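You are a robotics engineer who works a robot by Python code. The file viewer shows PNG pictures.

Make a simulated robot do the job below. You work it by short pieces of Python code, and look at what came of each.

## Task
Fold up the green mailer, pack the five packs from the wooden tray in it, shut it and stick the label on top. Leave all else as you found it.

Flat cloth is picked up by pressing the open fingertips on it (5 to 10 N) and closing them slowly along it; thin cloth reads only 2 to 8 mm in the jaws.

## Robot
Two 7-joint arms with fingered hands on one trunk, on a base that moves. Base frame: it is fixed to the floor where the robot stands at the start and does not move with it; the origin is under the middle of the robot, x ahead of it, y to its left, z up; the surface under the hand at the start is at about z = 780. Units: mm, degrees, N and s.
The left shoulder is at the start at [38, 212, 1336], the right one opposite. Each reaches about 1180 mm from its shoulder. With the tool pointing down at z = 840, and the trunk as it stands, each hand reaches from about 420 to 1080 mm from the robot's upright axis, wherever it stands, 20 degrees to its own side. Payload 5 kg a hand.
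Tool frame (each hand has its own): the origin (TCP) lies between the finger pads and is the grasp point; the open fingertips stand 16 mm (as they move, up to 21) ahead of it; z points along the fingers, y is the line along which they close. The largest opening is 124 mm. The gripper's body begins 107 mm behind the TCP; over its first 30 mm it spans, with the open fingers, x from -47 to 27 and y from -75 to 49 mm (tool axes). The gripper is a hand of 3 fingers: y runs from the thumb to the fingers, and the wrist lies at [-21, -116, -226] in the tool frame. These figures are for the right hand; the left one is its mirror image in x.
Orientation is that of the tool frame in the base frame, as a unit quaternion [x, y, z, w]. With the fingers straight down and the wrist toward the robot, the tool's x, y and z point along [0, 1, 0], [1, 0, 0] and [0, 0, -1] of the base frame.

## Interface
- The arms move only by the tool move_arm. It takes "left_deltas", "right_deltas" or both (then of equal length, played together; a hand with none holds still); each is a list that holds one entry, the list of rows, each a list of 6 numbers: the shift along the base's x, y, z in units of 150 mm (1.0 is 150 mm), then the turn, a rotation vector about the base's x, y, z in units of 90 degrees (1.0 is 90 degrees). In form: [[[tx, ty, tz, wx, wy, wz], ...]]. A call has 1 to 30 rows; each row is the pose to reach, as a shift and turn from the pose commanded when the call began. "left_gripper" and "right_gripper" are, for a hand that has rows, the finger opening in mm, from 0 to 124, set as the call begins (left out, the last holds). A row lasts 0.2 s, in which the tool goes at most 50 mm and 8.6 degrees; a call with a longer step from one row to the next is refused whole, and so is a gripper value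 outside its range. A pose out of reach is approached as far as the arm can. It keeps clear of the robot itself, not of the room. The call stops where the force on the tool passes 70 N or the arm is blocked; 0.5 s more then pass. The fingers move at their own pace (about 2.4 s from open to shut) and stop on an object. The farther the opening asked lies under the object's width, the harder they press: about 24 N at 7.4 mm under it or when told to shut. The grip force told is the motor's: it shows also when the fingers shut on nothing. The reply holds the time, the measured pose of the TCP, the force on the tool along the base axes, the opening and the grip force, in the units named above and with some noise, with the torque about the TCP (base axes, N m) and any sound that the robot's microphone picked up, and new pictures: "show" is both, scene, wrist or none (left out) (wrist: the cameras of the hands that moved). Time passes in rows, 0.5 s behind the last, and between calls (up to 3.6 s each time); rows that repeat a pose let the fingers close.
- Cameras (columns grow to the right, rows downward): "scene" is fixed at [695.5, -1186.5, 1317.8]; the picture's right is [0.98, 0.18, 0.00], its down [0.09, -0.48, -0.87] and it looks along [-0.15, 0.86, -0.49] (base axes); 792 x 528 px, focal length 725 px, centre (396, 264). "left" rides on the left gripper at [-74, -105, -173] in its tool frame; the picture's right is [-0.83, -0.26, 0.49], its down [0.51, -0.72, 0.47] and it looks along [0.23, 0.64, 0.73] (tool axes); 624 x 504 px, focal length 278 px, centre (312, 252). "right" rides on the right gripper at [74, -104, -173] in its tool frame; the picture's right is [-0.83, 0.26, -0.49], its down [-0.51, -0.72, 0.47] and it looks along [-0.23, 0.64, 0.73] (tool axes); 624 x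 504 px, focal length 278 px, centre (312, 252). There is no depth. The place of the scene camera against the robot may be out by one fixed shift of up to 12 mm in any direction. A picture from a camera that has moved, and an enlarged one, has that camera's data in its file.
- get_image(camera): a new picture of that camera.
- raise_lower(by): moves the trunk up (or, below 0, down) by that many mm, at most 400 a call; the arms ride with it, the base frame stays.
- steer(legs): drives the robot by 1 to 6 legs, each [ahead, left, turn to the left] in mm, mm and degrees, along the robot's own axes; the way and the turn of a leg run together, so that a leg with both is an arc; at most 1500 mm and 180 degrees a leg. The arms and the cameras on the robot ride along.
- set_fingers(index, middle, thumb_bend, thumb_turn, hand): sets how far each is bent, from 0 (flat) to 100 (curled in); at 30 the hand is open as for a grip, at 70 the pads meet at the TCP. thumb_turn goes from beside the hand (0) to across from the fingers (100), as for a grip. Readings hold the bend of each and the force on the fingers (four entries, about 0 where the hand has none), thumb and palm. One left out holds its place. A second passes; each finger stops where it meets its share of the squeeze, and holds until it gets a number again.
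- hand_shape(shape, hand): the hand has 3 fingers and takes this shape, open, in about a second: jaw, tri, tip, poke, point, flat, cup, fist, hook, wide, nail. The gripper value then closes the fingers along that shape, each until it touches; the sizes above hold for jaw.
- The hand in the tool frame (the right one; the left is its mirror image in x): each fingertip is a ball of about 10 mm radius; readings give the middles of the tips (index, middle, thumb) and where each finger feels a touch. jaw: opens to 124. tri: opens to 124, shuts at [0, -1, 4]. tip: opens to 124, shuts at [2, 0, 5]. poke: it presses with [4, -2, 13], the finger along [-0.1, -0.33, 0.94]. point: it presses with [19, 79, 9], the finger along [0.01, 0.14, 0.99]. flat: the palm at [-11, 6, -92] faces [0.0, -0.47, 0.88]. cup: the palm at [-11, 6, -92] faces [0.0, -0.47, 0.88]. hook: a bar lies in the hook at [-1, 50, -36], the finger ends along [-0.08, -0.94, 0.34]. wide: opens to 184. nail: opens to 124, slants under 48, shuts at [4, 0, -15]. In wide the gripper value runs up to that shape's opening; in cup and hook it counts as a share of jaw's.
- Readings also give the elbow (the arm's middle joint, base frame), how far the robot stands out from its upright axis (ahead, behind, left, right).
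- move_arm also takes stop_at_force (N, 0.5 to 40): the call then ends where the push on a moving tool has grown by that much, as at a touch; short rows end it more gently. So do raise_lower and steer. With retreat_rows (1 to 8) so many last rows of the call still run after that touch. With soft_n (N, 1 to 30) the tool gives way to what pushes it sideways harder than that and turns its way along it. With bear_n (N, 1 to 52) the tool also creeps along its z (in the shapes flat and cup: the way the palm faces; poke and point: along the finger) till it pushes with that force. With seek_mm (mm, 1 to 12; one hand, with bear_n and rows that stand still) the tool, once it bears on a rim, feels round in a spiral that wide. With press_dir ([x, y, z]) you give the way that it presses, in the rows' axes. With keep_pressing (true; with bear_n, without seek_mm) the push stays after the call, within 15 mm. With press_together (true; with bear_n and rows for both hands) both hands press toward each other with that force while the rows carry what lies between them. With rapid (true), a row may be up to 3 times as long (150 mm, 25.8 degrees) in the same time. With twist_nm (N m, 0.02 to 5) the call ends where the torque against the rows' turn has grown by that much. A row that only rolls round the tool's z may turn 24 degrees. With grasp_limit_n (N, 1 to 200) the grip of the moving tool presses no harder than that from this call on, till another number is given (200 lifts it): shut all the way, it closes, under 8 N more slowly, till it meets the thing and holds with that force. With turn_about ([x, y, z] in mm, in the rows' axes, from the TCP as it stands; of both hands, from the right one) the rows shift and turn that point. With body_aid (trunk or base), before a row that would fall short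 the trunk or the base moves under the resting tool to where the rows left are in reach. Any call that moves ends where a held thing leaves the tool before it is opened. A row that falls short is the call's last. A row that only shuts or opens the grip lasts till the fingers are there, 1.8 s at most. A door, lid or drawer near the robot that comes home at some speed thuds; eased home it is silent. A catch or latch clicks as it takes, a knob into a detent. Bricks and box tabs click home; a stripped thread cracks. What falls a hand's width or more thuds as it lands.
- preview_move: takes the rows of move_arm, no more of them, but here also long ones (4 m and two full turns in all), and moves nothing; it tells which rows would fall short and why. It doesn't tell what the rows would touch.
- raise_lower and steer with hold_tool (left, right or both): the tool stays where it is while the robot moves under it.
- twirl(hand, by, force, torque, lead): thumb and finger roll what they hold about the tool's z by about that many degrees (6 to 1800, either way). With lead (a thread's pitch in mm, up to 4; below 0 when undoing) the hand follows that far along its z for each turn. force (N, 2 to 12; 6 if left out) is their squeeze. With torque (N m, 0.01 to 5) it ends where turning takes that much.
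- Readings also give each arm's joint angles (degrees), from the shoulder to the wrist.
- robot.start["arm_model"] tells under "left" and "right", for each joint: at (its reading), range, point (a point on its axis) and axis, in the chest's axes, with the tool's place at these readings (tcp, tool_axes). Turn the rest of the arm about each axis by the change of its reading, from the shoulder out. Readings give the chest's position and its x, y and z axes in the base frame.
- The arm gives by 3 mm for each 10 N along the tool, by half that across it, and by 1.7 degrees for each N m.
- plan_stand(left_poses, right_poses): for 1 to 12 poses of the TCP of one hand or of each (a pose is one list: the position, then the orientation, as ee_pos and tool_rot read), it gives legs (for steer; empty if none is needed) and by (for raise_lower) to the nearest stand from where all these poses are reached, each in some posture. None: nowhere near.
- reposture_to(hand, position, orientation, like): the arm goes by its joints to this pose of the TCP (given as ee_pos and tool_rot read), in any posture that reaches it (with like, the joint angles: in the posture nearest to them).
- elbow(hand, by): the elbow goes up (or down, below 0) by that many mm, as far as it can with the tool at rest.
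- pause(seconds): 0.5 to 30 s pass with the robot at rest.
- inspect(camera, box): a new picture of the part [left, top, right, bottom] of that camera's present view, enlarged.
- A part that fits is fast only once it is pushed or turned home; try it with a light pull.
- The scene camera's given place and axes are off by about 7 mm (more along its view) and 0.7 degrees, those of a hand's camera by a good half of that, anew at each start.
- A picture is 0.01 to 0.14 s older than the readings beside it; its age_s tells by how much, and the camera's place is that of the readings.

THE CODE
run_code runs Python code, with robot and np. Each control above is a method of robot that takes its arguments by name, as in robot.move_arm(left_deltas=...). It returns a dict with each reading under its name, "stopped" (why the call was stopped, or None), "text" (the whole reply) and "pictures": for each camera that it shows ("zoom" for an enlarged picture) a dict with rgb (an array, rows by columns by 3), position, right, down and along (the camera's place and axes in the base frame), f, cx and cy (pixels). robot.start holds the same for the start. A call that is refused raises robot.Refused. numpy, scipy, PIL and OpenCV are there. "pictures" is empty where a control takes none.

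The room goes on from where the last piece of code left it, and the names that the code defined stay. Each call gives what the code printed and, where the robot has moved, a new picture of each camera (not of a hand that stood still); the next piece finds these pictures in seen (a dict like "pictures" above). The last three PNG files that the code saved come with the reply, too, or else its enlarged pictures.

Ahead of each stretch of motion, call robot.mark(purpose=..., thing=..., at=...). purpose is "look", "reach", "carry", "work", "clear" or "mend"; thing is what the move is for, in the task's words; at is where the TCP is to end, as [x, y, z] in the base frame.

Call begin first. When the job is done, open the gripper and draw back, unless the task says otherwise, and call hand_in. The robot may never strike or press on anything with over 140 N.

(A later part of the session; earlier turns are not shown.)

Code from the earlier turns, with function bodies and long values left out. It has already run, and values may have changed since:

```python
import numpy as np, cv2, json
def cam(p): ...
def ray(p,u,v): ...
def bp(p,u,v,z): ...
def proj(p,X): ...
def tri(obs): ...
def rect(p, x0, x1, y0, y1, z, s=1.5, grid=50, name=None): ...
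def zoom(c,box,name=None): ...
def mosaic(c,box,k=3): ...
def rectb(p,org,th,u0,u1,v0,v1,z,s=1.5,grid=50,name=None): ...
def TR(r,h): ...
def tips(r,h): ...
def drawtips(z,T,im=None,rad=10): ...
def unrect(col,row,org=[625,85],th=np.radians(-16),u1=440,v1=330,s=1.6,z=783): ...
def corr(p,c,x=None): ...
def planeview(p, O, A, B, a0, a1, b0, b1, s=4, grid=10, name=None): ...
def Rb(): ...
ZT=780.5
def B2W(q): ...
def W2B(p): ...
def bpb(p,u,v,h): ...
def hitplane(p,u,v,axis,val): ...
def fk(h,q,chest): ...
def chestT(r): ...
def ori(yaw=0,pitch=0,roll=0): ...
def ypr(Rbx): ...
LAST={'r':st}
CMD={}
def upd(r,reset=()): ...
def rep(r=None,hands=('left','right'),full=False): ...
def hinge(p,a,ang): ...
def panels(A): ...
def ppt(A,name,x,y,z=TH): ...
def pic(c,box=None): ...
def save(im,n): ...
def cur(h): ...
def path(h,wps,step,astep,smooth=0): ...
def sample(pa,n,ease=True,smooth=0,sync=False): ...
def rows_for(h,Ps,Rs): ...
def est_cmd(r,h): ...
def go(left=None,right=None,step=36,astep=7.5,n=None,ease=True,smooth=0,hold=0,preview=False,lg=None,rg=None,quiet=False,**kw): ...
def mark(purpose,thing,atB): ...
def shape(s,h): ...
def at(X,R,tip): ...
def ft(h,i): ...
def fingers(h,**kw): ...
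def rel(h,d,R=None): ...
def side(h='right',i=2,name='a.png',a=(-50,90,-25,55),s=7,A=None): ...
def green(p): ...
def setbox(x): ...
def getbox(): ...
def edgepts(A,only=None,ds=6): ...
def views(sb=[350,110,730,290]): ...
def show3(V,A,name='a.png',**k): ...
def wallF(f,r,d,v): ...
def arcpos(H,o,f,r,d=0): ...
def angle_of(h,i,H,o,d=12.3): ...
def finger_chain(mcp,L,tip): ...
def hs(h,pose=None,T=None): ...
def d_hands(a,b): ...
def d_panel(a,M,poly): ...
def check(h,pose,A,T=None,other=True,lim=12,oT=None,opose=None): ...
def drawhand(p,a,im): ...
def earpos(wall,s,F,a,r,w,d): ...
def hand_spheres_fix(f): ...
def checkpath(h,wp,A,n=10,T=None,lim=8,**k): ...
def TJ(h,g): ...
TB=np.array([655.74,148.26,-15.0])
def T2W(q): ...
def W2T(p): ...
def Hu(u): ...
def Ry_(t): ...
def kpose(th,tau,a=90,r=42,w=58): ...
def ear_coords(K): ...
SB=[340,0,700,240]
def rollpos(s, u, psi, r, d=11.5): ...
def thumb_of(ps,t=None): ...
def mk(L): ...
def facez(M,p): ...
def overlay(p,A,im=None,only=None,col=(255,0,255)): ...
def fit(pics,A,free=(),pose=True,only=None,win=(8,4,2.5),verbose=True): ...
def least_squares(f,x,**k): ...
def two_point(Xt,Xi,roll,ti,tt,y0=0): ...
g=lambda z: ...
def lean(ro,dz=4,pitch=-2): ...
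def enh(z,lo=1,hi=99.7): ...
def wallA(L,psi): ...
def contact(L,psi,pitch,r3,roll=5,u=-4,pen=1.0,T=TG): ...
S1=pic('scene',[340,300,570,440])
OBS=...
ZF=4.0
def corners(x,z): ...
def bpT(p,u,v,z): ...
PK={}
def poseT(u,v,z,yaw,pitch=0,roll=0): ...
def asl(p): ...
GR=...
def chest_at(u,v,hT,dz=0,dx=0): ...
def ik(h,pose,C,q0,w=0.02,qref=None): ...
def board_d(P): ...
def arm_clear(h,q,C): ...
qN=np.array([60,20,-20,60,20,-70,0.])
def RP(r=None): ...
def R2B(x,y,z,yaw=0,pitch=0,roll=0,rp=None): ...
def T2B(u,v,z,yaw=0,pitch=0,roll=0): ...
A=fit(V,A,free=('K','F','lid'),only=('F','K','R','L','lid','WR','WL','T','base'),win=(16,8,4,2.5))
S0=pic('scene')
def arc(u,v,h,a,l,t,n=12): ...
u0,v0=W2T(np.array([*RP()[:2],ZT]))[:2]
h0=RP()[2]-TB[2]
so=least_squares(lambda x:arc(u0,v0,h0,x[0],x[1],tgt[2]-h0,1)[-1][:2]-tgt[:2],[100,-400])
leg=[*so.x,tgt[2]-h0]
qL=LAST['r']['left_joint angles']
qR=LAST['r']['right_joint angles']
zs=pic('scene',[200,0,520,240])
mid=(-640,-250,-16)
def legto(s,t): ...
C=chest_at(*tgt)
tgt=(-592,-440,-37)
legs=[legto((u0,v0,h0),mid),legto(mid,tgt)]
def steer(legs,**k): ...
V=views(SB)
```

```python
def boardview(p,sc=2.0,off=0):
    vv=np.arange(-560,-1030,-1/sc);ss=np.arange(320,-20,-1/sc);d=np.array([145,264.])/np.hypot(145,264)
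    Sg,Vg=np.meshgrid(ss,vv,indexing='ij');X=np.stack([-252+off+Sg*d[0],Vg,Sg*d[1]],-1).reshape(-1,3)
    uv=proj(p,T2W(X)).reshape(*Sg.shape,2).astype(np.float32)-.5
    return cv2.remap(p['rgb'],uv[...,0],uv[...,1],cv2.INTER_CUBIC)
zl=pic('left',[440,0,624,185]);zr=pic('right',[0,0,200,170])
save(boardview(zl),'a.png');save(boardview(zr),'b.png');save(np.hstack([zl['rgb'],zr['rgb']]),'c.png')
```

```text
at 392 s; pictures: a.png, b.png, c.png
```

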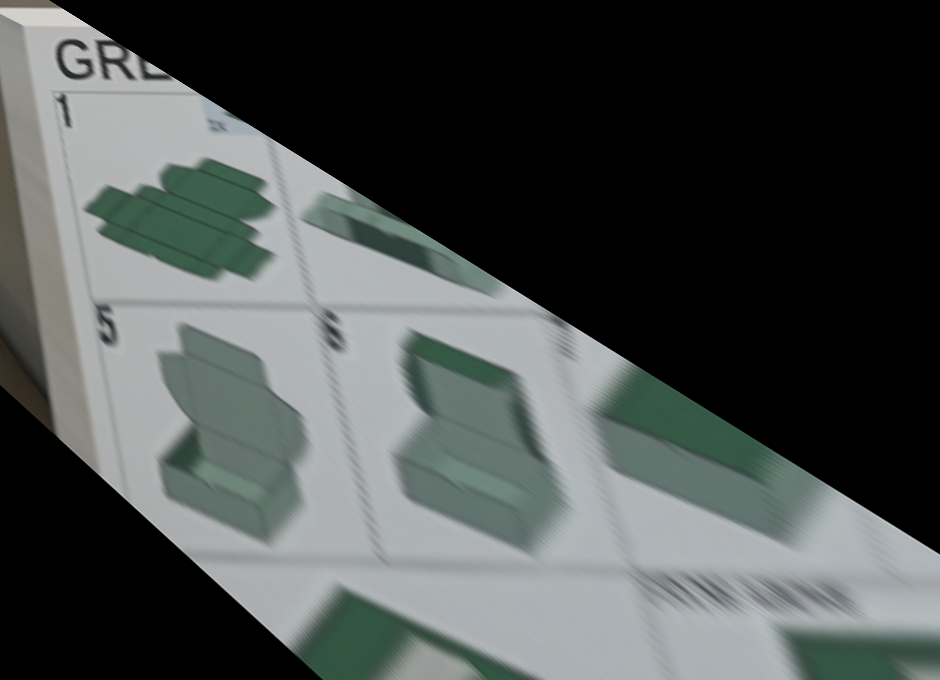

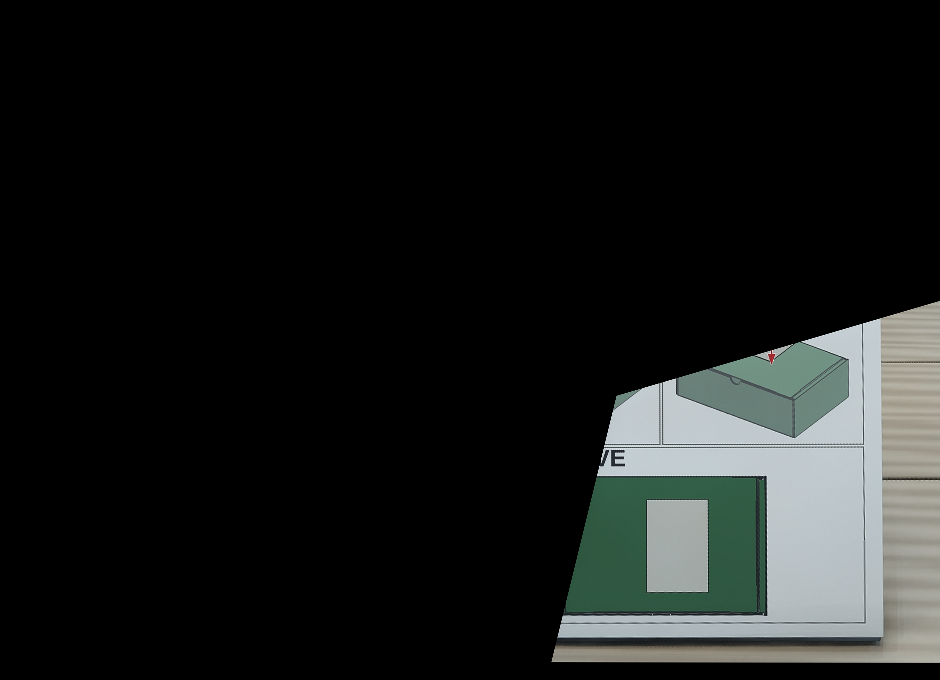

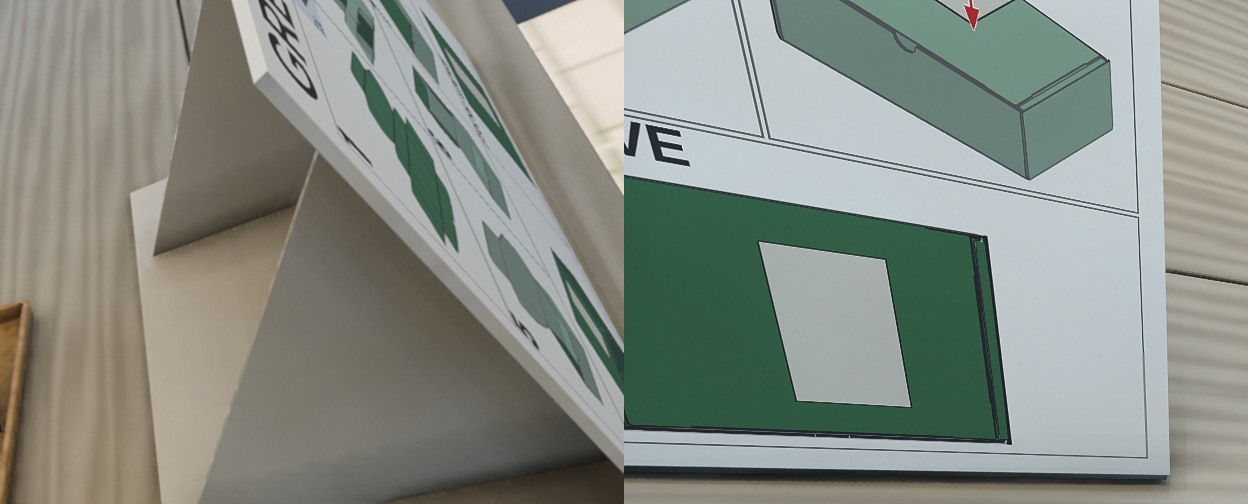

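```python
def drawP(p,im=None,names=None):
    im=p['rgb'].copy() if im is None else im
    for n,x in PK.items():
        if names and n not in names: continue
        for z in (ZF+x[5],):
            cv2.polylines(im,[np.round((proj(p,T2W(corners(x,z)))-.5)*16).astype(np.int32)],True,(255,0,255),1,cv2.LINE_AA,4)
    return im
zl=pic('left',[270,195,410,295]);zl2=pic('left',[285,105,415,210])
save(drawP(zl),'a.png');save(drawP(zl2),'b.png')
print(np.round(W2T(zl['position'])))
```

```text
[ -80. -367.  375.]
at 392 s; pictures: a.png, b.png
```

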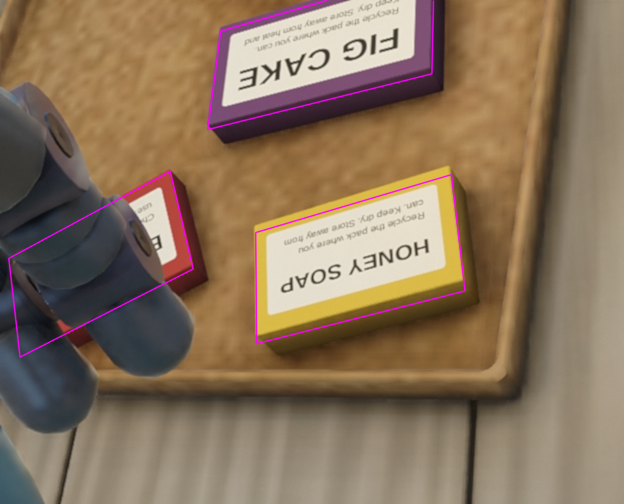

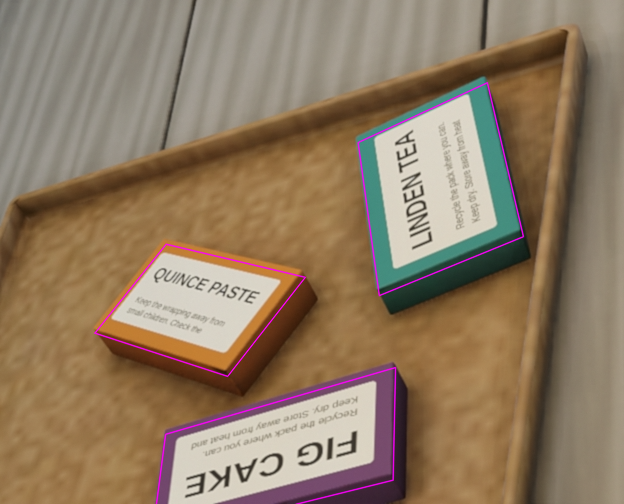

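```python
OL={'yellow':(zl,[(464,285),(257,336),(255,225),(450,167)],{0:(478,301),1:(272,353)}),
'teal':(zl2,[(379,289),(357,136),(486,77),(523,233)],{0:(391,313),3:(529,259)}),
'orange':(zl2,[(227,370),(95,329),(165,240),(305,270)],{0:(242,395),3:(317,298)})}
names=list(PK)
def res(y):
    zf=y[0];off=np.r_[y[1:3],0];o=[]
    for k,n in enumerate(names):
        x=y[3+6*k:9+6*k]
        for D,of in((OBS,off),(OL,0*off)):
            if n not in D: continue
            S,top,bot=D[n];a=proj(S,T2W(corners(x,zf+x[5])+of))-np.array(top);b=proj(S,T2W(corners(x,zf)+of))
            o+=list(a.ravel())+list(np.concatenate([b[j]-v for j,v in bot.items()]))
    return np.r_[o,y[1:3]*0.7]
so=least_squares(res,np.r_[4,0,0,np.concatenate([PK[n] for n in names])]);print(np.round(so.x[:3],1),np.round(np.abs(so.fun).max(),1))
ZF=so.x[0]
for k,n in enumerate(names): PK[n]=so.x[3+6*k:9+6*k];print(n,np.round(PK[n],1))
X,e=tri([(zl,503,370),(S1,200,44)]);print('rim corner top',np.round(W2T(X),1),e)
zr_=W2T(X)[2]
for z,q in[(zl,(300,371)),(zl,(400,370)),(zl,(130,374)),(zl,(520,200)),(zl2,(300,108)),(zl2,(450,62)),(zl2,(545,200))]: print(np.round(bpT(z,*q,zr_),1))
```

```text
[5.8 0.6 0.7] 3.0
yellow [  94.2 -596.1    8.9   79.1   49.6   15.8]
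red [ 214.9 -613.7   22.1   84.5   54.7   12.9]
purple [ 121.6 -701.6    3.    99.    54.4   14.8]
teal [  63.2 -825.7  -80.2   99.5   57.1   14.3]
orange [ 168.5 -795.4  -33.4   89.3   54.    15.7]
rim corner top [  39.3 -545.6   16.2] [[-4.1, 2.0], [-3.9, 0.2]]
[ 112.2 -552.1   16.2]
[  73.9 -549.3   16.2]
[ 186.5 -557.2   16.2]
[  34.6 -611.7   16.2]
[ 133.  -910.6   16.2]
[  61.2 -904.3   16.2]
[  18.9 -799.2   16.2]
at 392 s; pictures: none, as the robot has not moved
```

```python
def grasp(n,xo=2,yo=0,z=22,across=False):
    u,v,a,L,W,H=PK[n];yaw=a if across else a-90
    R=ori(yaw,2,0);p=np.array([u,v,z])-R@np.array([xo,yo,0]);p[2]=z
    return T2B(*p,yaw,2,0)
def up(ps,dz,d=(0,0)): return (ps[0]+[d[0],d[1],dz],ps[1])
def armchk(wp,n=10):
    C=chestT(LAST['r']);q=np.array(LAST['r']['left_joint angles']);Ps,Rs=sample(path('left',wp,36,7.5),n,False);o=[]
    for p,R in zip(Ps,Rs):
        q,e=ik('left',(B2W(p),Rb()@R),C,q);o.append(round(arm_clear('left',q,C)[0]))
    print('board clearance',o,np.round(q))
GP={'orange':grasp('orange'),'purple':grasp('purple'),'red':grasp('red',yo=-2),'yellow':grasp('yellow',xo=14,yo=-4),'teal':grasp('teal',across=True,yo=1)}
gp=GP['orange'];wp=[T2B(110,-620,170,-95),up(gp,70),gp]
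armchk(wp)
pl=(np.array([0,-54.,19.5]),ori(0,2,0))
car=[up(gp,70),T2B(110,-560,140,-85),T2B(0,-250,145,-30),up(pl,115,(-5,-25)),up(pl,75),pl]
go(left=wp,preview=True);go(left=wp[1:2]+car[1:],preview=True,n=30)
```

```text
board clearance [208, 194, 190, 183, 166, 147, 128, 104, 87, 81] [ 60.  17. -21.  55.  65. -86. -80.]
15 rows: every row is in reach
left fingertips at the last pose, as now bent (base frame): [[569.0, -691.0, 801.0], [585.0, -709.0, 800.0], [650.0, -630.0, 799.0]]
30 rows: every row is in reach
left fingertips at the last pose, as now bent (base frame): [[679.0, 124.0, 798.0], [684.0, 148.0, 798.0], [582.0, 156.0, 796.0]]
at 392 s; pictures: scene
```

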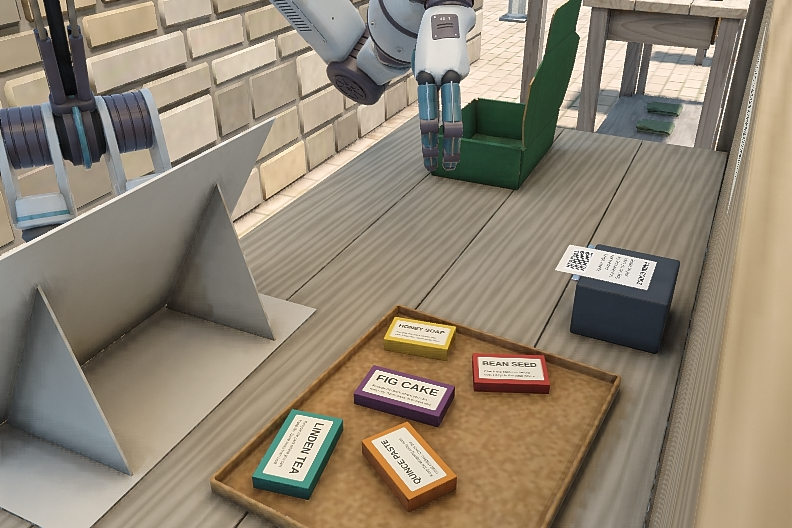

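```python
def armnow(h='left'):
    r=LAST['r'];print('arm-board clearance',arm_clear(h,np.array(r[h+'_joint angles']),chestT(r)))
mark('reach','orange pack',gp[0])
r=go(left=[T2B(110,-620,170,-95),up(gp,95,(-10,25))],lg=70,smooth=1);armnow()
armchk([up(gp,50),gp],n=4)
z=pic('left');save(drawP(z),'a.png')
```

```text
t 394.8 stopped: None []
left B [ 163.5 -820.7  118.2] ypr [-124.7    2.1   -0.2] F [ 0.4  0.5 -0.1] gap 69.4 ff [0.0, 0.0, 0.0, 0.0, 0.0, 0.0] bend [47.0, 47.0, 48.0, 100.0]
   tips [[131.4, -852.5, 115.8], [150.9, -865.9, 115.3], [190.0, -783.6, 113.1]] elb [ -47. -412.  257.] q [60.0, 22.5, -22.1, 68.3, 70.0, -92.7, -69.5]
TEXT: ["left joints allow a turn about the tool's z of: [110.0, -210.0]"]
arm-board clearance (np.float64(114.19243637415525), array([ -61., -369.,  257.]))
board clearance [105, 95, 91, 87] [ 61.  18. -24.  55.  68. -85. -79.]
at 395 s; pictures: scene, left, a.png
```

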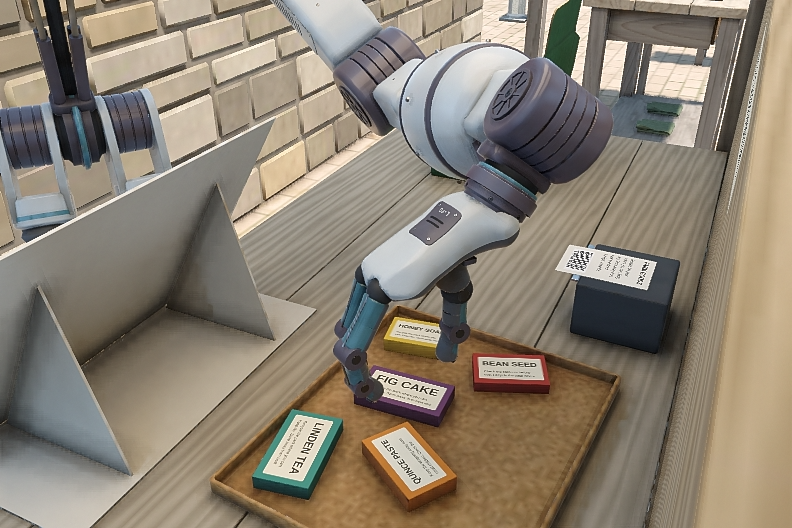

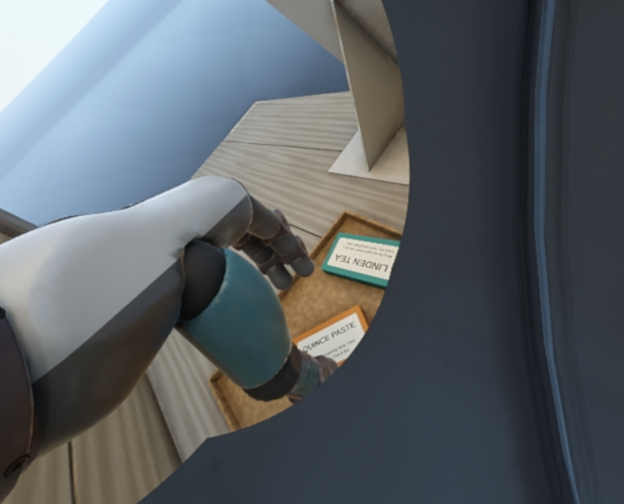

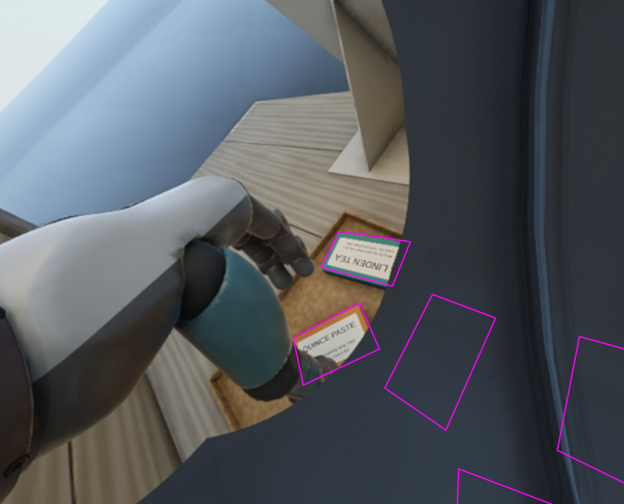

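```python
r=go(left=[up(gp,45),up(gp,8)],n=4,smooth=1,quiet=True)
r=go(left=[gp],n=2,stop_at_force=5)
r=go(left=[cur('left')],n=1,lg=0,grasp_limit_n=14,hold=2)
print([l for l in r['text'].split('\n') if ('left_touch' in l or 'heard' in l)]);armnow()
```

```text
TEXT: ["left joints allow a turn about the tool's z of: [50.0, -240.0]"]
t 397.0 stopped: None []
left B [ 174.9 -844.5   22.5] ypr [-1.246e+02  2.100e+00  1.000e-01] F [ 0.2 -0.  -0.2] gap 69.4 ff [0.0, 0.1, 0.0, 0.0, 0.0, 0.0] bend [47.0, 47.0, 48.0, 100.0]
   tips [[142.8, -876.4, 20.0], [162.4, -890.2, 19.7], [201.2, -807.3, 17.4]] elb [ -60. -450.  250.] q [60.9, 18.1, -24.0, 54.0, 67.6, -85.2, -79.4]
TEXT: ["left joints allow a turn about the tool's z of: [40.0, -230.0]"]
t 398.7 stopped: None []
left B [ 174.7 -844.7   22.5] ypr [-1.246e+02  2.100e+00  1.000e-01] F [-0.1 -0.2  0. ] gap 48.8 ff [8.0, 4.7, 0.0, 0.0, 12.4, 0.0] bend [55.0, 55.0, 55.0, 100.0]
   tips [[149.7, -867.9, 18.1], [167.9, -881.5, 18.8], [195.4, -815.0, 17.0]] elb [ -60. -450.  250.] q [60.9, 18.1, -24.0, 54.0, 67.6, -85.2, -79.4]
TEXT: ["left joints allow a turn about the tool's z of: [40.0, -230.0]"]
['left_touch: [[-8.1, 25.4, 5.1], [15.3, 26.1, 5.1], [-0.2, -28.4, 4.0]]']
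arm-board clearance (np.float64(85.92280208012744), array([ -72., -405.,  253.]))
at 399 s; pictures: scene, left
```

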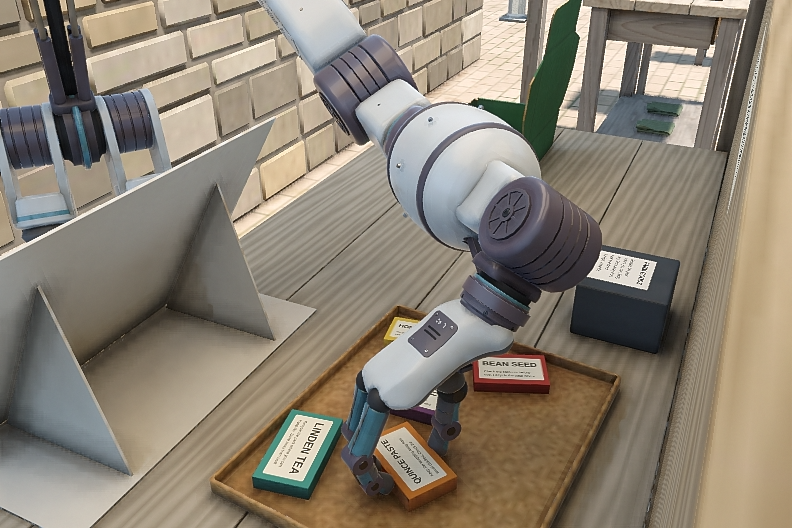

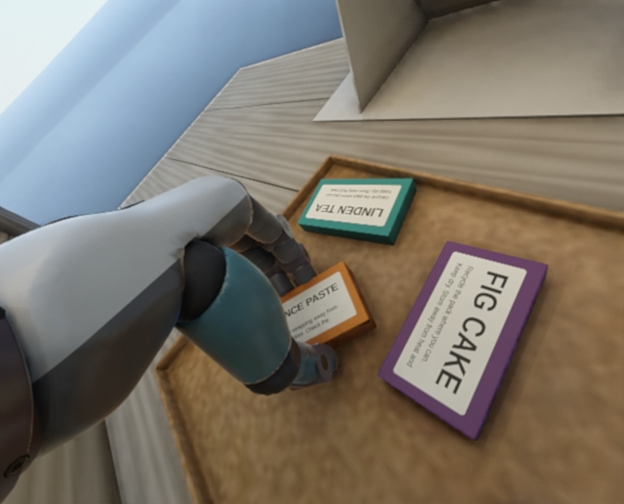

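```python
pl=(np.array([0,-54.,19.3]),ori(0,2,0))
def carry_wp(gp,pl,zin=70):
    gT=W2T(B2W(gp[0]));y0=ypr(gp[1])[0];y1=ypr(pl[1])[0];Y=lambda t:y0+(y1-y0)*t
    m1=T2B(min(gT[0],150)*0.7,gT[1]*0.5-190,150)[0];m2=np.array([-15,min(-190,pl[0][1]-110),145])
    return [up(gp,55),(gp[0]*0.8+m1*0.2+[0,0,85],ori(Y(.12),2,0)),(m1,ori(Y(.42),2,0)),(m2,ori(Y(.85),2,0)),(np.array([pl[0][0]-3,pl[0][1]-15,132]),pl[1]),(np.array([pl[0][0],pl[0][1],zin+25]),pl[1]),(np.array([pl[0][0],pl[0][1],zin]),pl[1])]
wp=carry_wp(gp,pl)
checkpath('left',wp+[pl],A,n=30,lim=16,other=False)
mark('carry','orange pack',pl[0])
r=go(left=wp,smooth=1,step=42,astep=8)
V=views(SB);show3(V,A)
```

```text
29 [  0. -54.  19.] [('base', 0.9, 'thumb3'), ('K', 15.7, 'middle1'), ('table', 3.3, 'thumb3')]
t 404.2 stopped: None []
left B [  0.1 -52.   70.2] ypr [-0.1  1.9 -0.2] F [ 0.1  0.4 -0.8] gap 47.6 ff [8.5, 4.7, 0.1, 0.0, 13.1, 0.0] bend [55.0, 54.0, 55.0, 100.0]
   tips [[33.4, -59.6, 65.7], [34.3, -36.9, 66.3], [-36.9, -51.7, 66.1]] elb [-549.  -73.  178.] q [-21.8, 11.3, 63.3, 123.7, 42.7, -69.3, -2.5]
TEXT: ["left joints allow a turn about the tool's z of: [210.0, -270.0]"]
at 404 s; pictures: scene, left, a.png, b.png
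```

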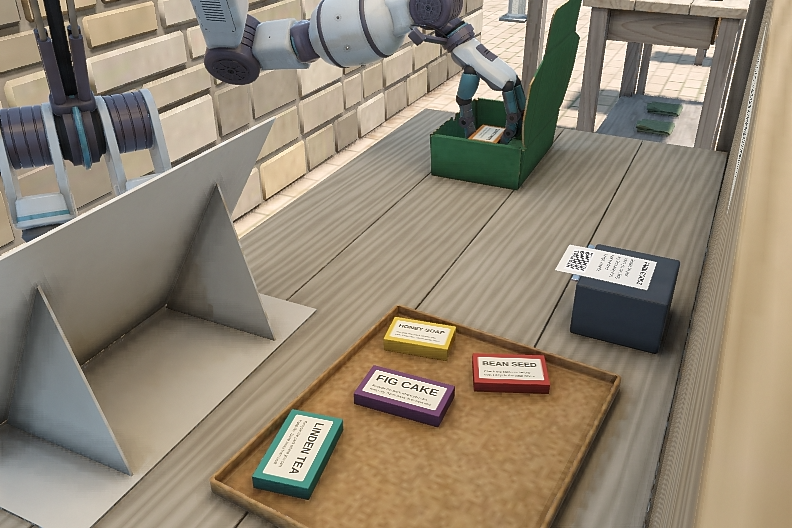

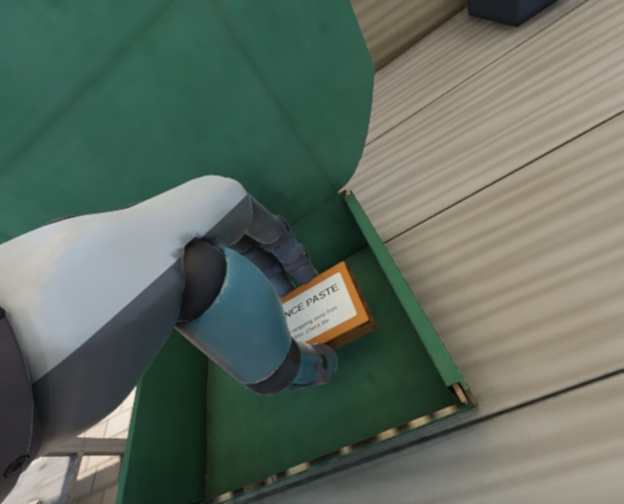

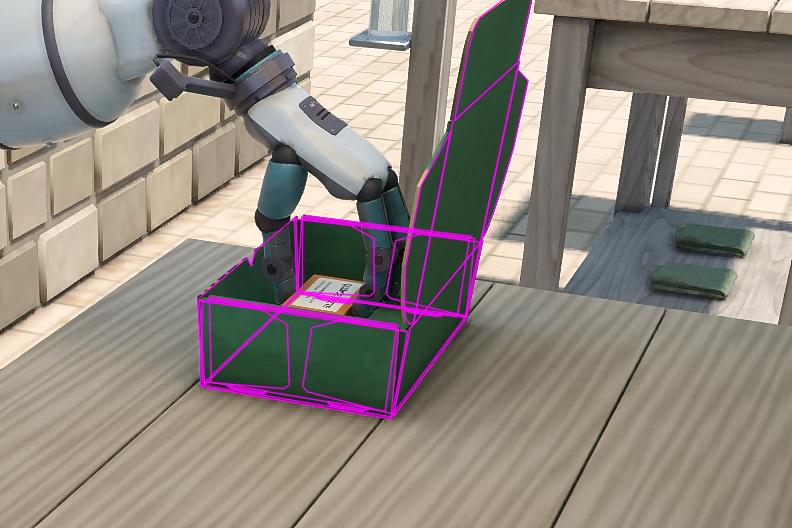

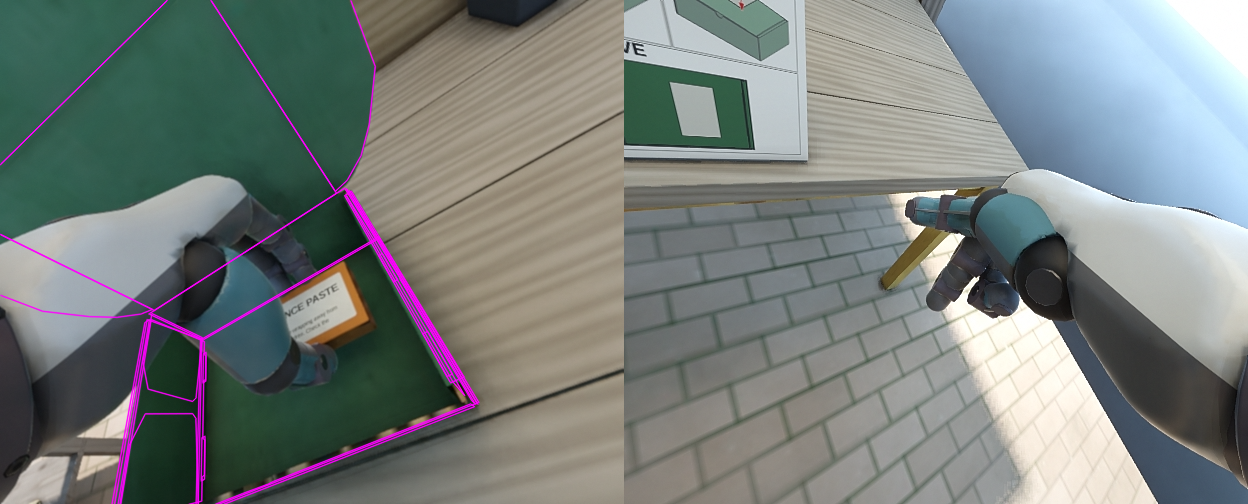

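```python
def setdown(pl,gap):
    r=go(left=[up(pl,4)],quiet=True)
    r=go(left=[up(pl,-2)],n=2,ease=False,stop_at_force=3)
    mark('clear','pack',up(pl,110)[0])
    r=go(left=[cur('left')],n=1,lg=gap,hold=0,quiet=True)
    print('gap',r['left_finger_gap'],r['left_finger forces'],r['left_force']);return r
def fetch_wp(pl,gp):
    w=carry_wp(gp,pl,zin=pl[0][2]+45)[::-1];return w[1:]+[up(gp,8)]
pl=(np.array([-4,-54.,19.3]),ori(0,2,0))
r=setdown(pl,65)
gp=GP['purple'];wp=fetch_wp(pl,gp)
checkpath('left',wp,A,n=30,lim=6,other=False,T=TJ('left',68));armchk(wp,n=10)
```

```text
TEXT: ["left joints allow a turn about the tool's z of: [210.0, -270.0]"]
t 406.5 stopped: stopped in row 2 (left hand): the force on the tool changed by as much as was asked; the commanded pose now lies on the row's line, as far along as the tool got []
left B [ -3.7 -54.1  21. ] ypr [-0.2  1.9 -0.3] F [ 0.3 -0.   0. ] gap 47.7 ff [8.6, 4.6, 0.1, 0.1, 13.4, 0.0] bend [55.0, 54.0, 55.0, 100.0]
   tips [[29.5, -61.7, 16.6], [30.5, -39.0, 17.1], [-40.7, -53.7, 16.9]] elb [-561.  -90.  173.] q [-21.2, 8.7, 60.2, 120.0, 40.7, -64.0, -5.3]
TEXT: ["left joints allow a turn about the tool's z of: [210.0, -270.0]", "stopped in row 2 (left hand): the force on the tool changed by as much as was asked; the commanded pose now lies on the row's line, as far along as the tool got"]
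TEXT: ["left joints allow a turn about the tool's z of: [210.0, -270.0]"]
gap 64.5 [0.1, 0.1, 0.1, 0.0, 0.0, 0.0] [-0.8, -0.5, 0.5]
board clearance [440, 440, 389, 317, 249, 189, 147, 131, 112, 112] [ 37.  23. -10.  91.  51. -77. -39.]
at 408 s; pictures: scene, left
```

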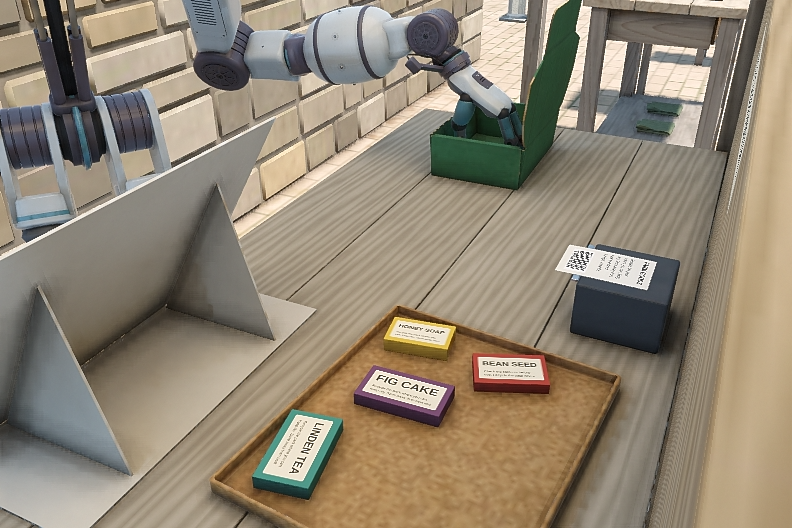

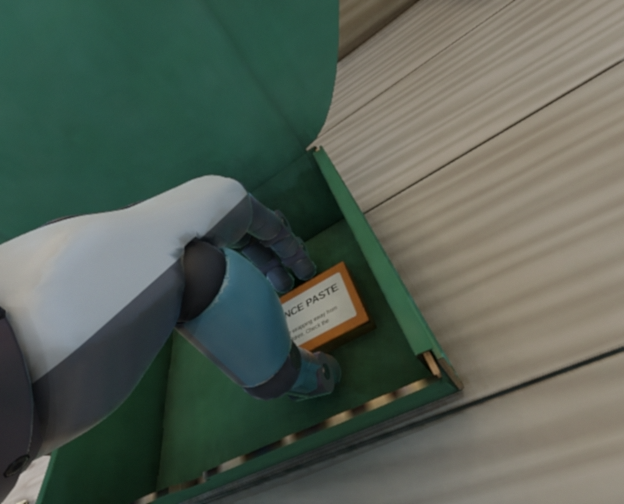

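```python
def pick(name,pl,gap,lim=14):
    gp=GP[name];mark('reach',name+' pack',gp[0])
    r=go(left=fetch_wp(pl,gp),smooth=1,step=42,astep=8,lg=gap,quiet=True);armnow()
    r=go(left=[gp],n=2,stop_at_force=5,quiet=True)
    r=go(left=[cur('left')],n=1,lg=0,grasp_limit_n=lim,hold=1)
    print([l for l in r['text'].split('\n') if ('left_touch' in l or 'heard' in l)]);return r
r=pick('purple',pl,69)
```

```text
TEXT: ["left joints allow a turn about the tool's z of: [160.0, -190.0]"]
arm-board clearance (np.float64(116.02975275365105), array([-160., -259.,  161.]))
TEXT: ["left joints allow a turn about the tool's z of: [160.0, -190.0]", "stopped in row 2 (left hand): the force on the tool changed by as much as was asked; the commanded pose now lies on the row's line, as far along as the tool got"]
t 416.0 stopped: None []
left B [ 128.1 -750.    21.3] ypr [-88.    2.    0.3] F [-0.1 -0.   1.2] gap 49.7 ff [7.1, 4.9, 0.0, 0.1, 12.7, 0.0] bend [55.0, 55.0, 53.0, 100.0]
   tips [[120.9, -782.0, 16.9], [145.9, -782.6, 17.0], [127.5, -712.1, 17.6]] elb [-142. -298.  161.] q [36.8, 25.6, -13.3, 90.6, 52.4, -73.2, -37.5]
TEXT: ["left joints allow a turn about the tool's z of: [160.0, -190.0]"]
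['left_touch: [[-9.4, 25.1, 3.5], [15.4, 24.8, 3.9], [-0.9, -29.9, 4.9]]']
at 416 s; pictures: scene, left
```

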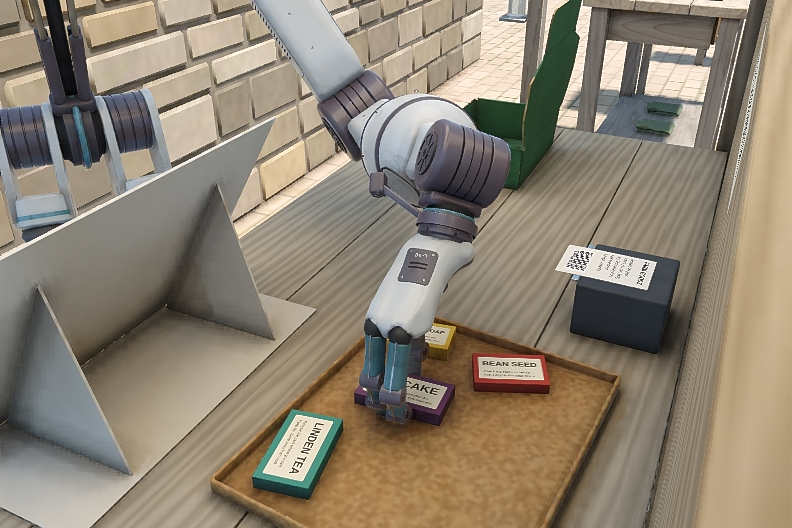

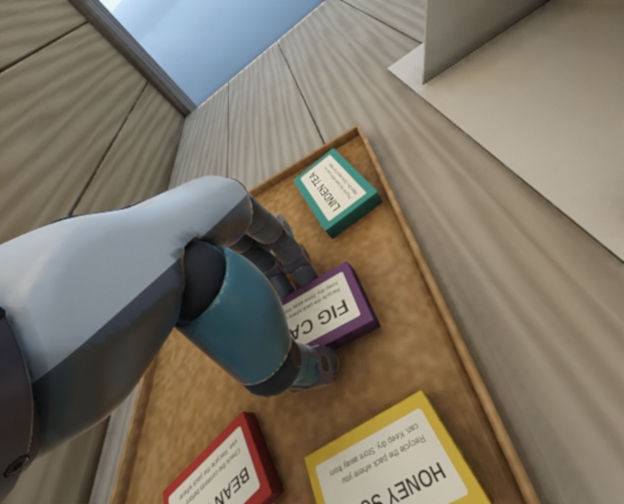

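```python
def place(name,pl,gap):
    gp=GP[name];wp=carry_wp(gp,pl,zin=pl[0][2]+40)+[up(pl,4)]
    checkpath('left',wp,A,n=30,lim=5,other=False)
    mark('carry',name+' pack',pl[0])
    r=go(left=wp,smooth=1,step=42,astep=8)
    if r['stopped'] or r['left_finger_gap']<30: return r
    r=go(left=[up(pl,-2)],n=2,ease=False,stop_at_force=3,quiet=True)
    mark('clear',name+' pack',up(pl,110)[0])
    r=go(left=[cur('left')],n=1,lg=gap);return r
pl=(np.array([-4,48.,19.5]),ori(0,2,0))
r=place('purple',pl,66)
```

```text
t 421.5 stopped: None []
left B [-4.2 46.2 20.9] ypr [-0.1  1.8 -0.3] F [ 0.3 -0.  -0.4] gap 47.4 ff [8.4, 5.3, 0.0, 0.1, 13.7, 0.0] bend [56.0, 56.0, 55.0, 100.0]
   tips [[27.4, 37.7, 16.4], [27.3, 61.8, 17.8], [-42.1, 47.0, 17.3]] elb [-549.  -51.  196.] q [-24.0, 13.0, 67.1, 109.7, 51.4, -61.6, -14.5]
TEXT: ["left joints allow a turn about the tool's z of: [190.0, -270.0]"]
TEXT: ["left joints allow a turn about the tool's z of: [190.0, -270.0]", "stopped in row 2 (left hand): the force on the tool changed by as much as was asked; the commanded pose now lies on the row's line, as far along as the tool got"]
t 424.2 stopped: None []
left B [-3.  47.7 19.8] ypr [-0.1  1.9 -0.2] F [ 0.1 -0.2 -0.7] gap 67.3 ff [0.0, 0.0, 0.0, 0.0, 0.3, 0.0] bend [49.0, 49.0, 48.0, 100.0]
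   tips [[39.8, 39.4, 16.0], [40.4, 62.3, 16.5], [-49.2, 47.6, 14.5]] elb [-550.  -54.  197.] q [-24.1, 12.9, 67.1, 109.7, 51.4, -61.5, -14.5]
TEXT: ["left joints allow a turn about the tool's z of: [190.0, -270.0]"]
at 424 s; pictures: scene, left
```

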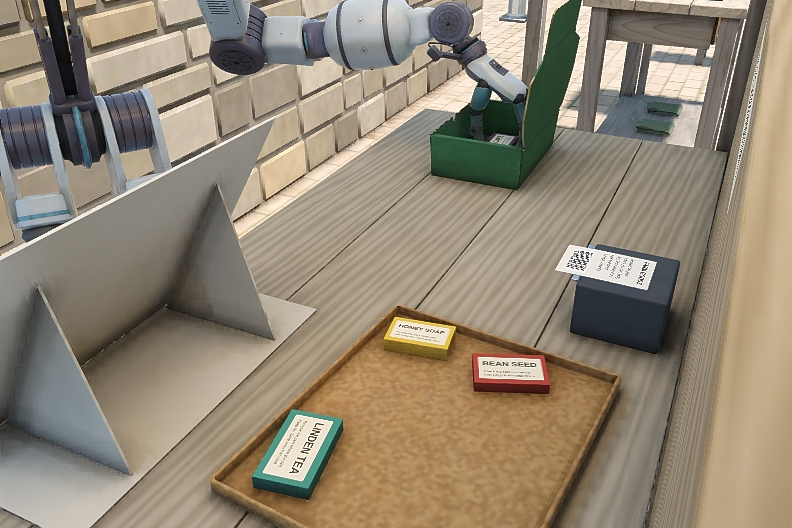

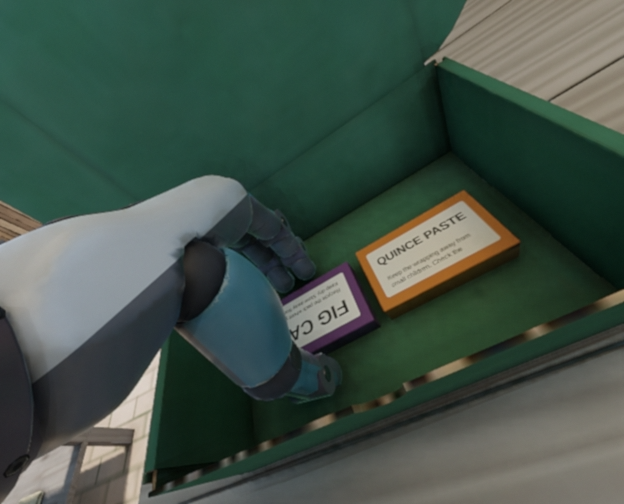

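```python
GP['red']=grasp('red',yo=-5,z=22.3)
r=pick('red',pl,68)
```

```text
TEXT: ["left joints allow a turn about the tool's z of: [160.0, -240.0]"]
arm-board clearance (np.float64(187.37794837610974), array([-151., -218.,  175.]))
TEXT: ["left joints allow a turn about the tool's z of: [160.0, -240.0]"]
t 431.9 stopped: None []
left B [ 225.5 -666.9   23.8] ypr [-68.9   2.3   0.1] F [0.4 0.8 0.1] gap 49.0 ff [7.0, 4.3, 0.0, 0.1, 11.9, 0.0] bend [55.0, 55.0, 53.0, 100.0]
   tips [[230.1, -700.8, 19.7], [251.5, -692.3, 20.5], [212.2, -632.7, 18.6]] elb [-133. -262.  176.] q [35.2, 29.7, -6.3, 87.2, 48.6, -68.3, -27.8]
TEXT: ["left joints allow a turn about the tool's z of: [160.0, -240.0]"]
['left_touch: [[-8.0, 25.9, 7.7], [14.4, 25.2, 8.6], [0.4, -28.7, 5.7]]']
at 432 s; pictures: scene, left
```

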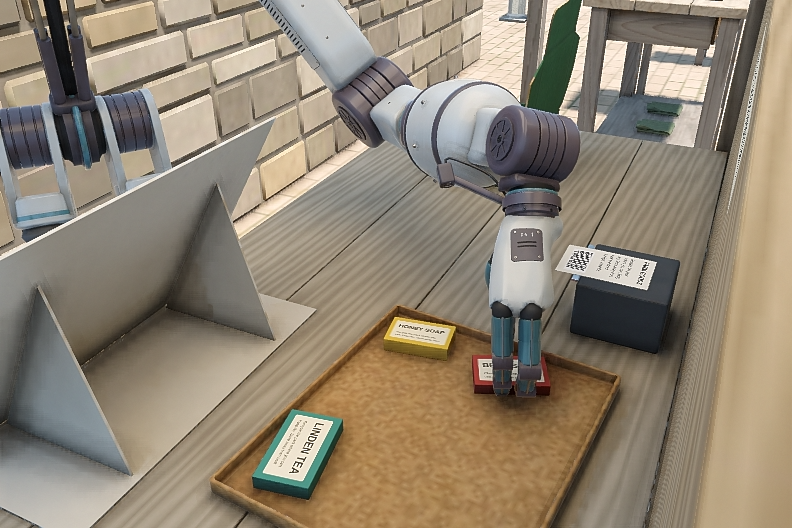

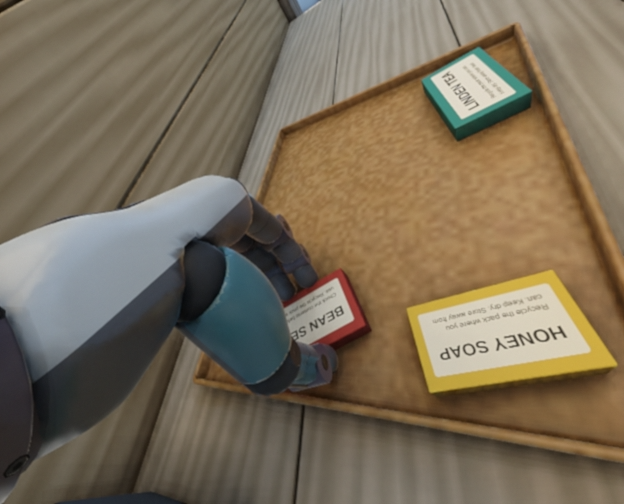

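```python
r=go(left=[rel('left',(0,0,-3.5))],n=2,lg=0,grasp_limit_n=16)
print([l for l in r['text'].split('\n') if ('left_touch' in l or 'heard' in l)])
zl=pic('left',[395,255,624,460]);save(drawP(zl),'a.png')
zl2=pic('left',[400,10,560,150]);save(drawP(zl2),'b.png')
```

```text
t 432.8 stopped: None []
left B [ 225.6 -667.2   23.7] ypr [-69.1   2.5   0.2] F [0.2 0.9 4.6] gap 47.8 ff [9.6, 5.9, 0.0, 0.0, 15.2, 0.0] bend [56.0, 56.0, 55.0, 100.0]
   tips [[229.0, -700.0, 20.3], [251.7, -691.8, 20.1], [212.4, -633.0, 18.4]] elb [-133. -261.  174.] q [35.2, 29.6, -6.3, 87.1, 48.6, -67.9, -27.9]
TEXT: ["left joints allow a turn about the tool's z of: [160.0, -240.0]"]
['left_touch: [[-8.8, 25.3, 7.3], [15.1, 25.1, 8.3], [0.5, -29.0, 5.1]]']
at 433 s; pictures: scene, a.png, b.png
```

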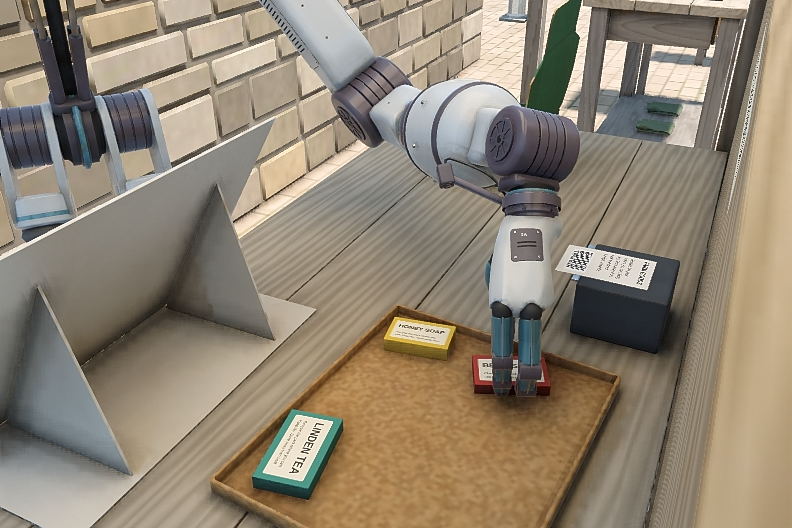

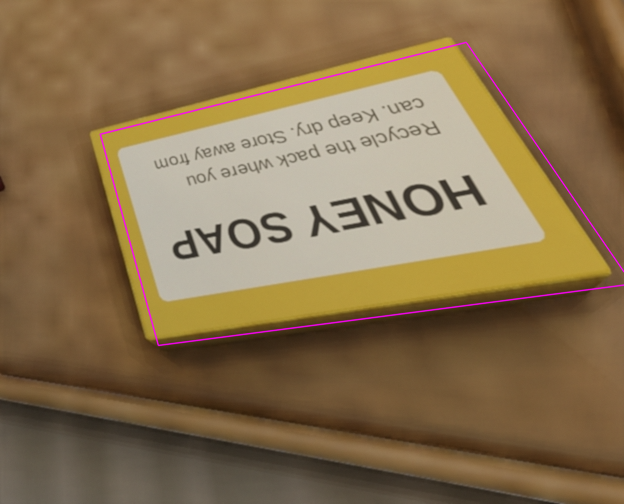

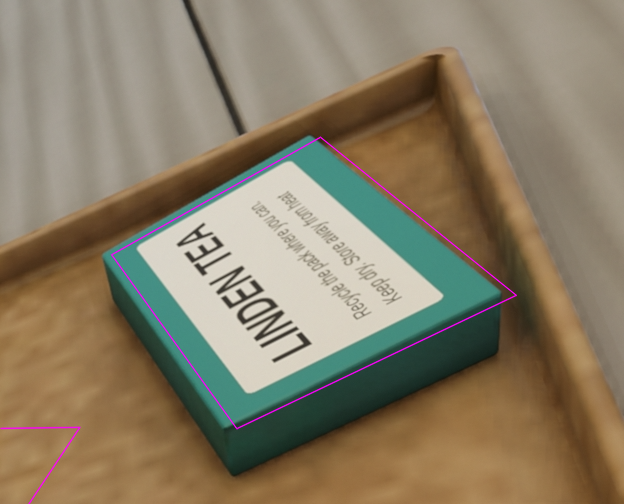

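```python
Y=np.array([bpT(zl,*q,21.6) for q in[(612,272),(147,339),(90,132),(452,38)]]);print(np.round(Y,1),np.round(Y.mean(0),1))
RIM=np.array([bpT(zl,*q,16.5) for q in[(0,373),(300,427),(624,475)]]);print(np.round(RIM,1))
Tl=np.array([bpT(zl2,*q,20.1) for q in[(230,421),(103,254),(310,136),(501,293)]]);print(np.round(Tl,1),np.round(Tl.mean(0),1))
r=go(left=[cur('left')],n=1,lg=56,quiet=True)
r=go(left=[cur('left')],n=1,lg=0,grasp_limit_n=15)
print([l for l in r['text'].split('\n') if ('left_touch' in l or 'heard' in l)])
zg=W2B(TR(r,'left')[0])[2]
pl=(np.array([-4,-53.,2.4+15.7+(zg-5.8)+0.6]),ori(0,2,0));print(pl[0])
r=place('red',pl,66)
```

```text
[[  53.1 -579.8   21.6]
 [ 131.7 -566.7   21.6]
 [ 139.7 -615.4   21.6]
 [  61.  -628.2   21.6]] [  96.4 -597.5   21.6]
[[ 167.2 -558.9   16.5]
 [ 106.1 -552.7   16.5]
 [  61.5 -549.7   16.5]]
[[  83.7 -775.5   20.1]
 [ 102.  -872.4   20.1]
 [  45.4 -882.8   20.1]
 [  28.5 -784.2   20.1]] [  64.9 -828.7   20.1]
!! off target left [-1.   0.9  7.1]
TEXT: ["left joints allow a turn about the tool's z of: [160.0, -240.0]"]
t 436.4 stopped: None []
left B [ 224.9 -668.5   25.5] ypr [-68.9   2.4   0.2] F [0.7 0.1 0.9] gap 50.2 ff [1.0, 1.3, 0.0, 0.1, 2.5, 0.0] bend [54.0, 55.0, 54.0, 100.0]
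   tips [[230.2, -704.8, 21.9], [251.8, -693.8, 21.9], [211.1, -634.7, 20.0]] elb [-135. -263.  173.] q [35.2, 29.7, -6.3, 87.3, 48.6, -68.1, -27.8]
TEXT: ["left joints allow a turn about the tool's z of: [160.0, -240.0]"]
['left_touch: [[-8.5, 26.7, 9.0], [15.5, 27.9, 9.0], [0.9, -28.0, 6.4]]']
[ -4.  -53.   38.4]
t 441.3 stopped: None []
left B [ -4.9 -54.3  46.6] ypr [-0.2  3.  -0.2] F [-1.1  0.1 19.7] gap 41.5 ff [15.6, 14.2, 0.0, 0.0, 15.1, 0.0] bend [58.0, 56.0, 57.0, 100.0]
   tips [[23.3, -62.3, 44.2], [26.9, -39.7, 42.9], [-37.1, -54.8, 42.1]] elb [-569.  -65.  195.] q [-25.0, 10.9, 59.9, 121.7, 42.2, -62.5, -1.6]
TEXT: ["left joints allow a turn about the tool's z of: [210.0, -270.0]"]
TEXT: ["left joints allow a turn about the tool's z of: [210.0, -270.0]", "stopped in row 2 (left hand): the force on the tool changed by as much as was asked; the commanded pose now lies on the row's line, as far along as the tool got"]
t 444.9 stopped: None []
left B [ -2.  -53.3  47.6] ypr [-0.1  2.8 -0.3] F [-0.4  0.4 -0.1] gap 64.7 ff [0.0, 0.1, 0.0, 0.1, 0.1, 0.0] bend [49.0, 49.0, 50.0, 100.0]
   tips [[41.1, -61.5, 44.3], [41.3, -38.2, 44.7], [-45.6, -53.3, 42.7]] elb [-567.  -66.  195.] q [-25.0, 11.0, 60.0, 122.0, 42.0, -62.9, -1.1]
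TEXT: ["left joints allow a turn about the tool's z of: [210.0, -270.0]"]
at 445 s; pictures: scene, left
```

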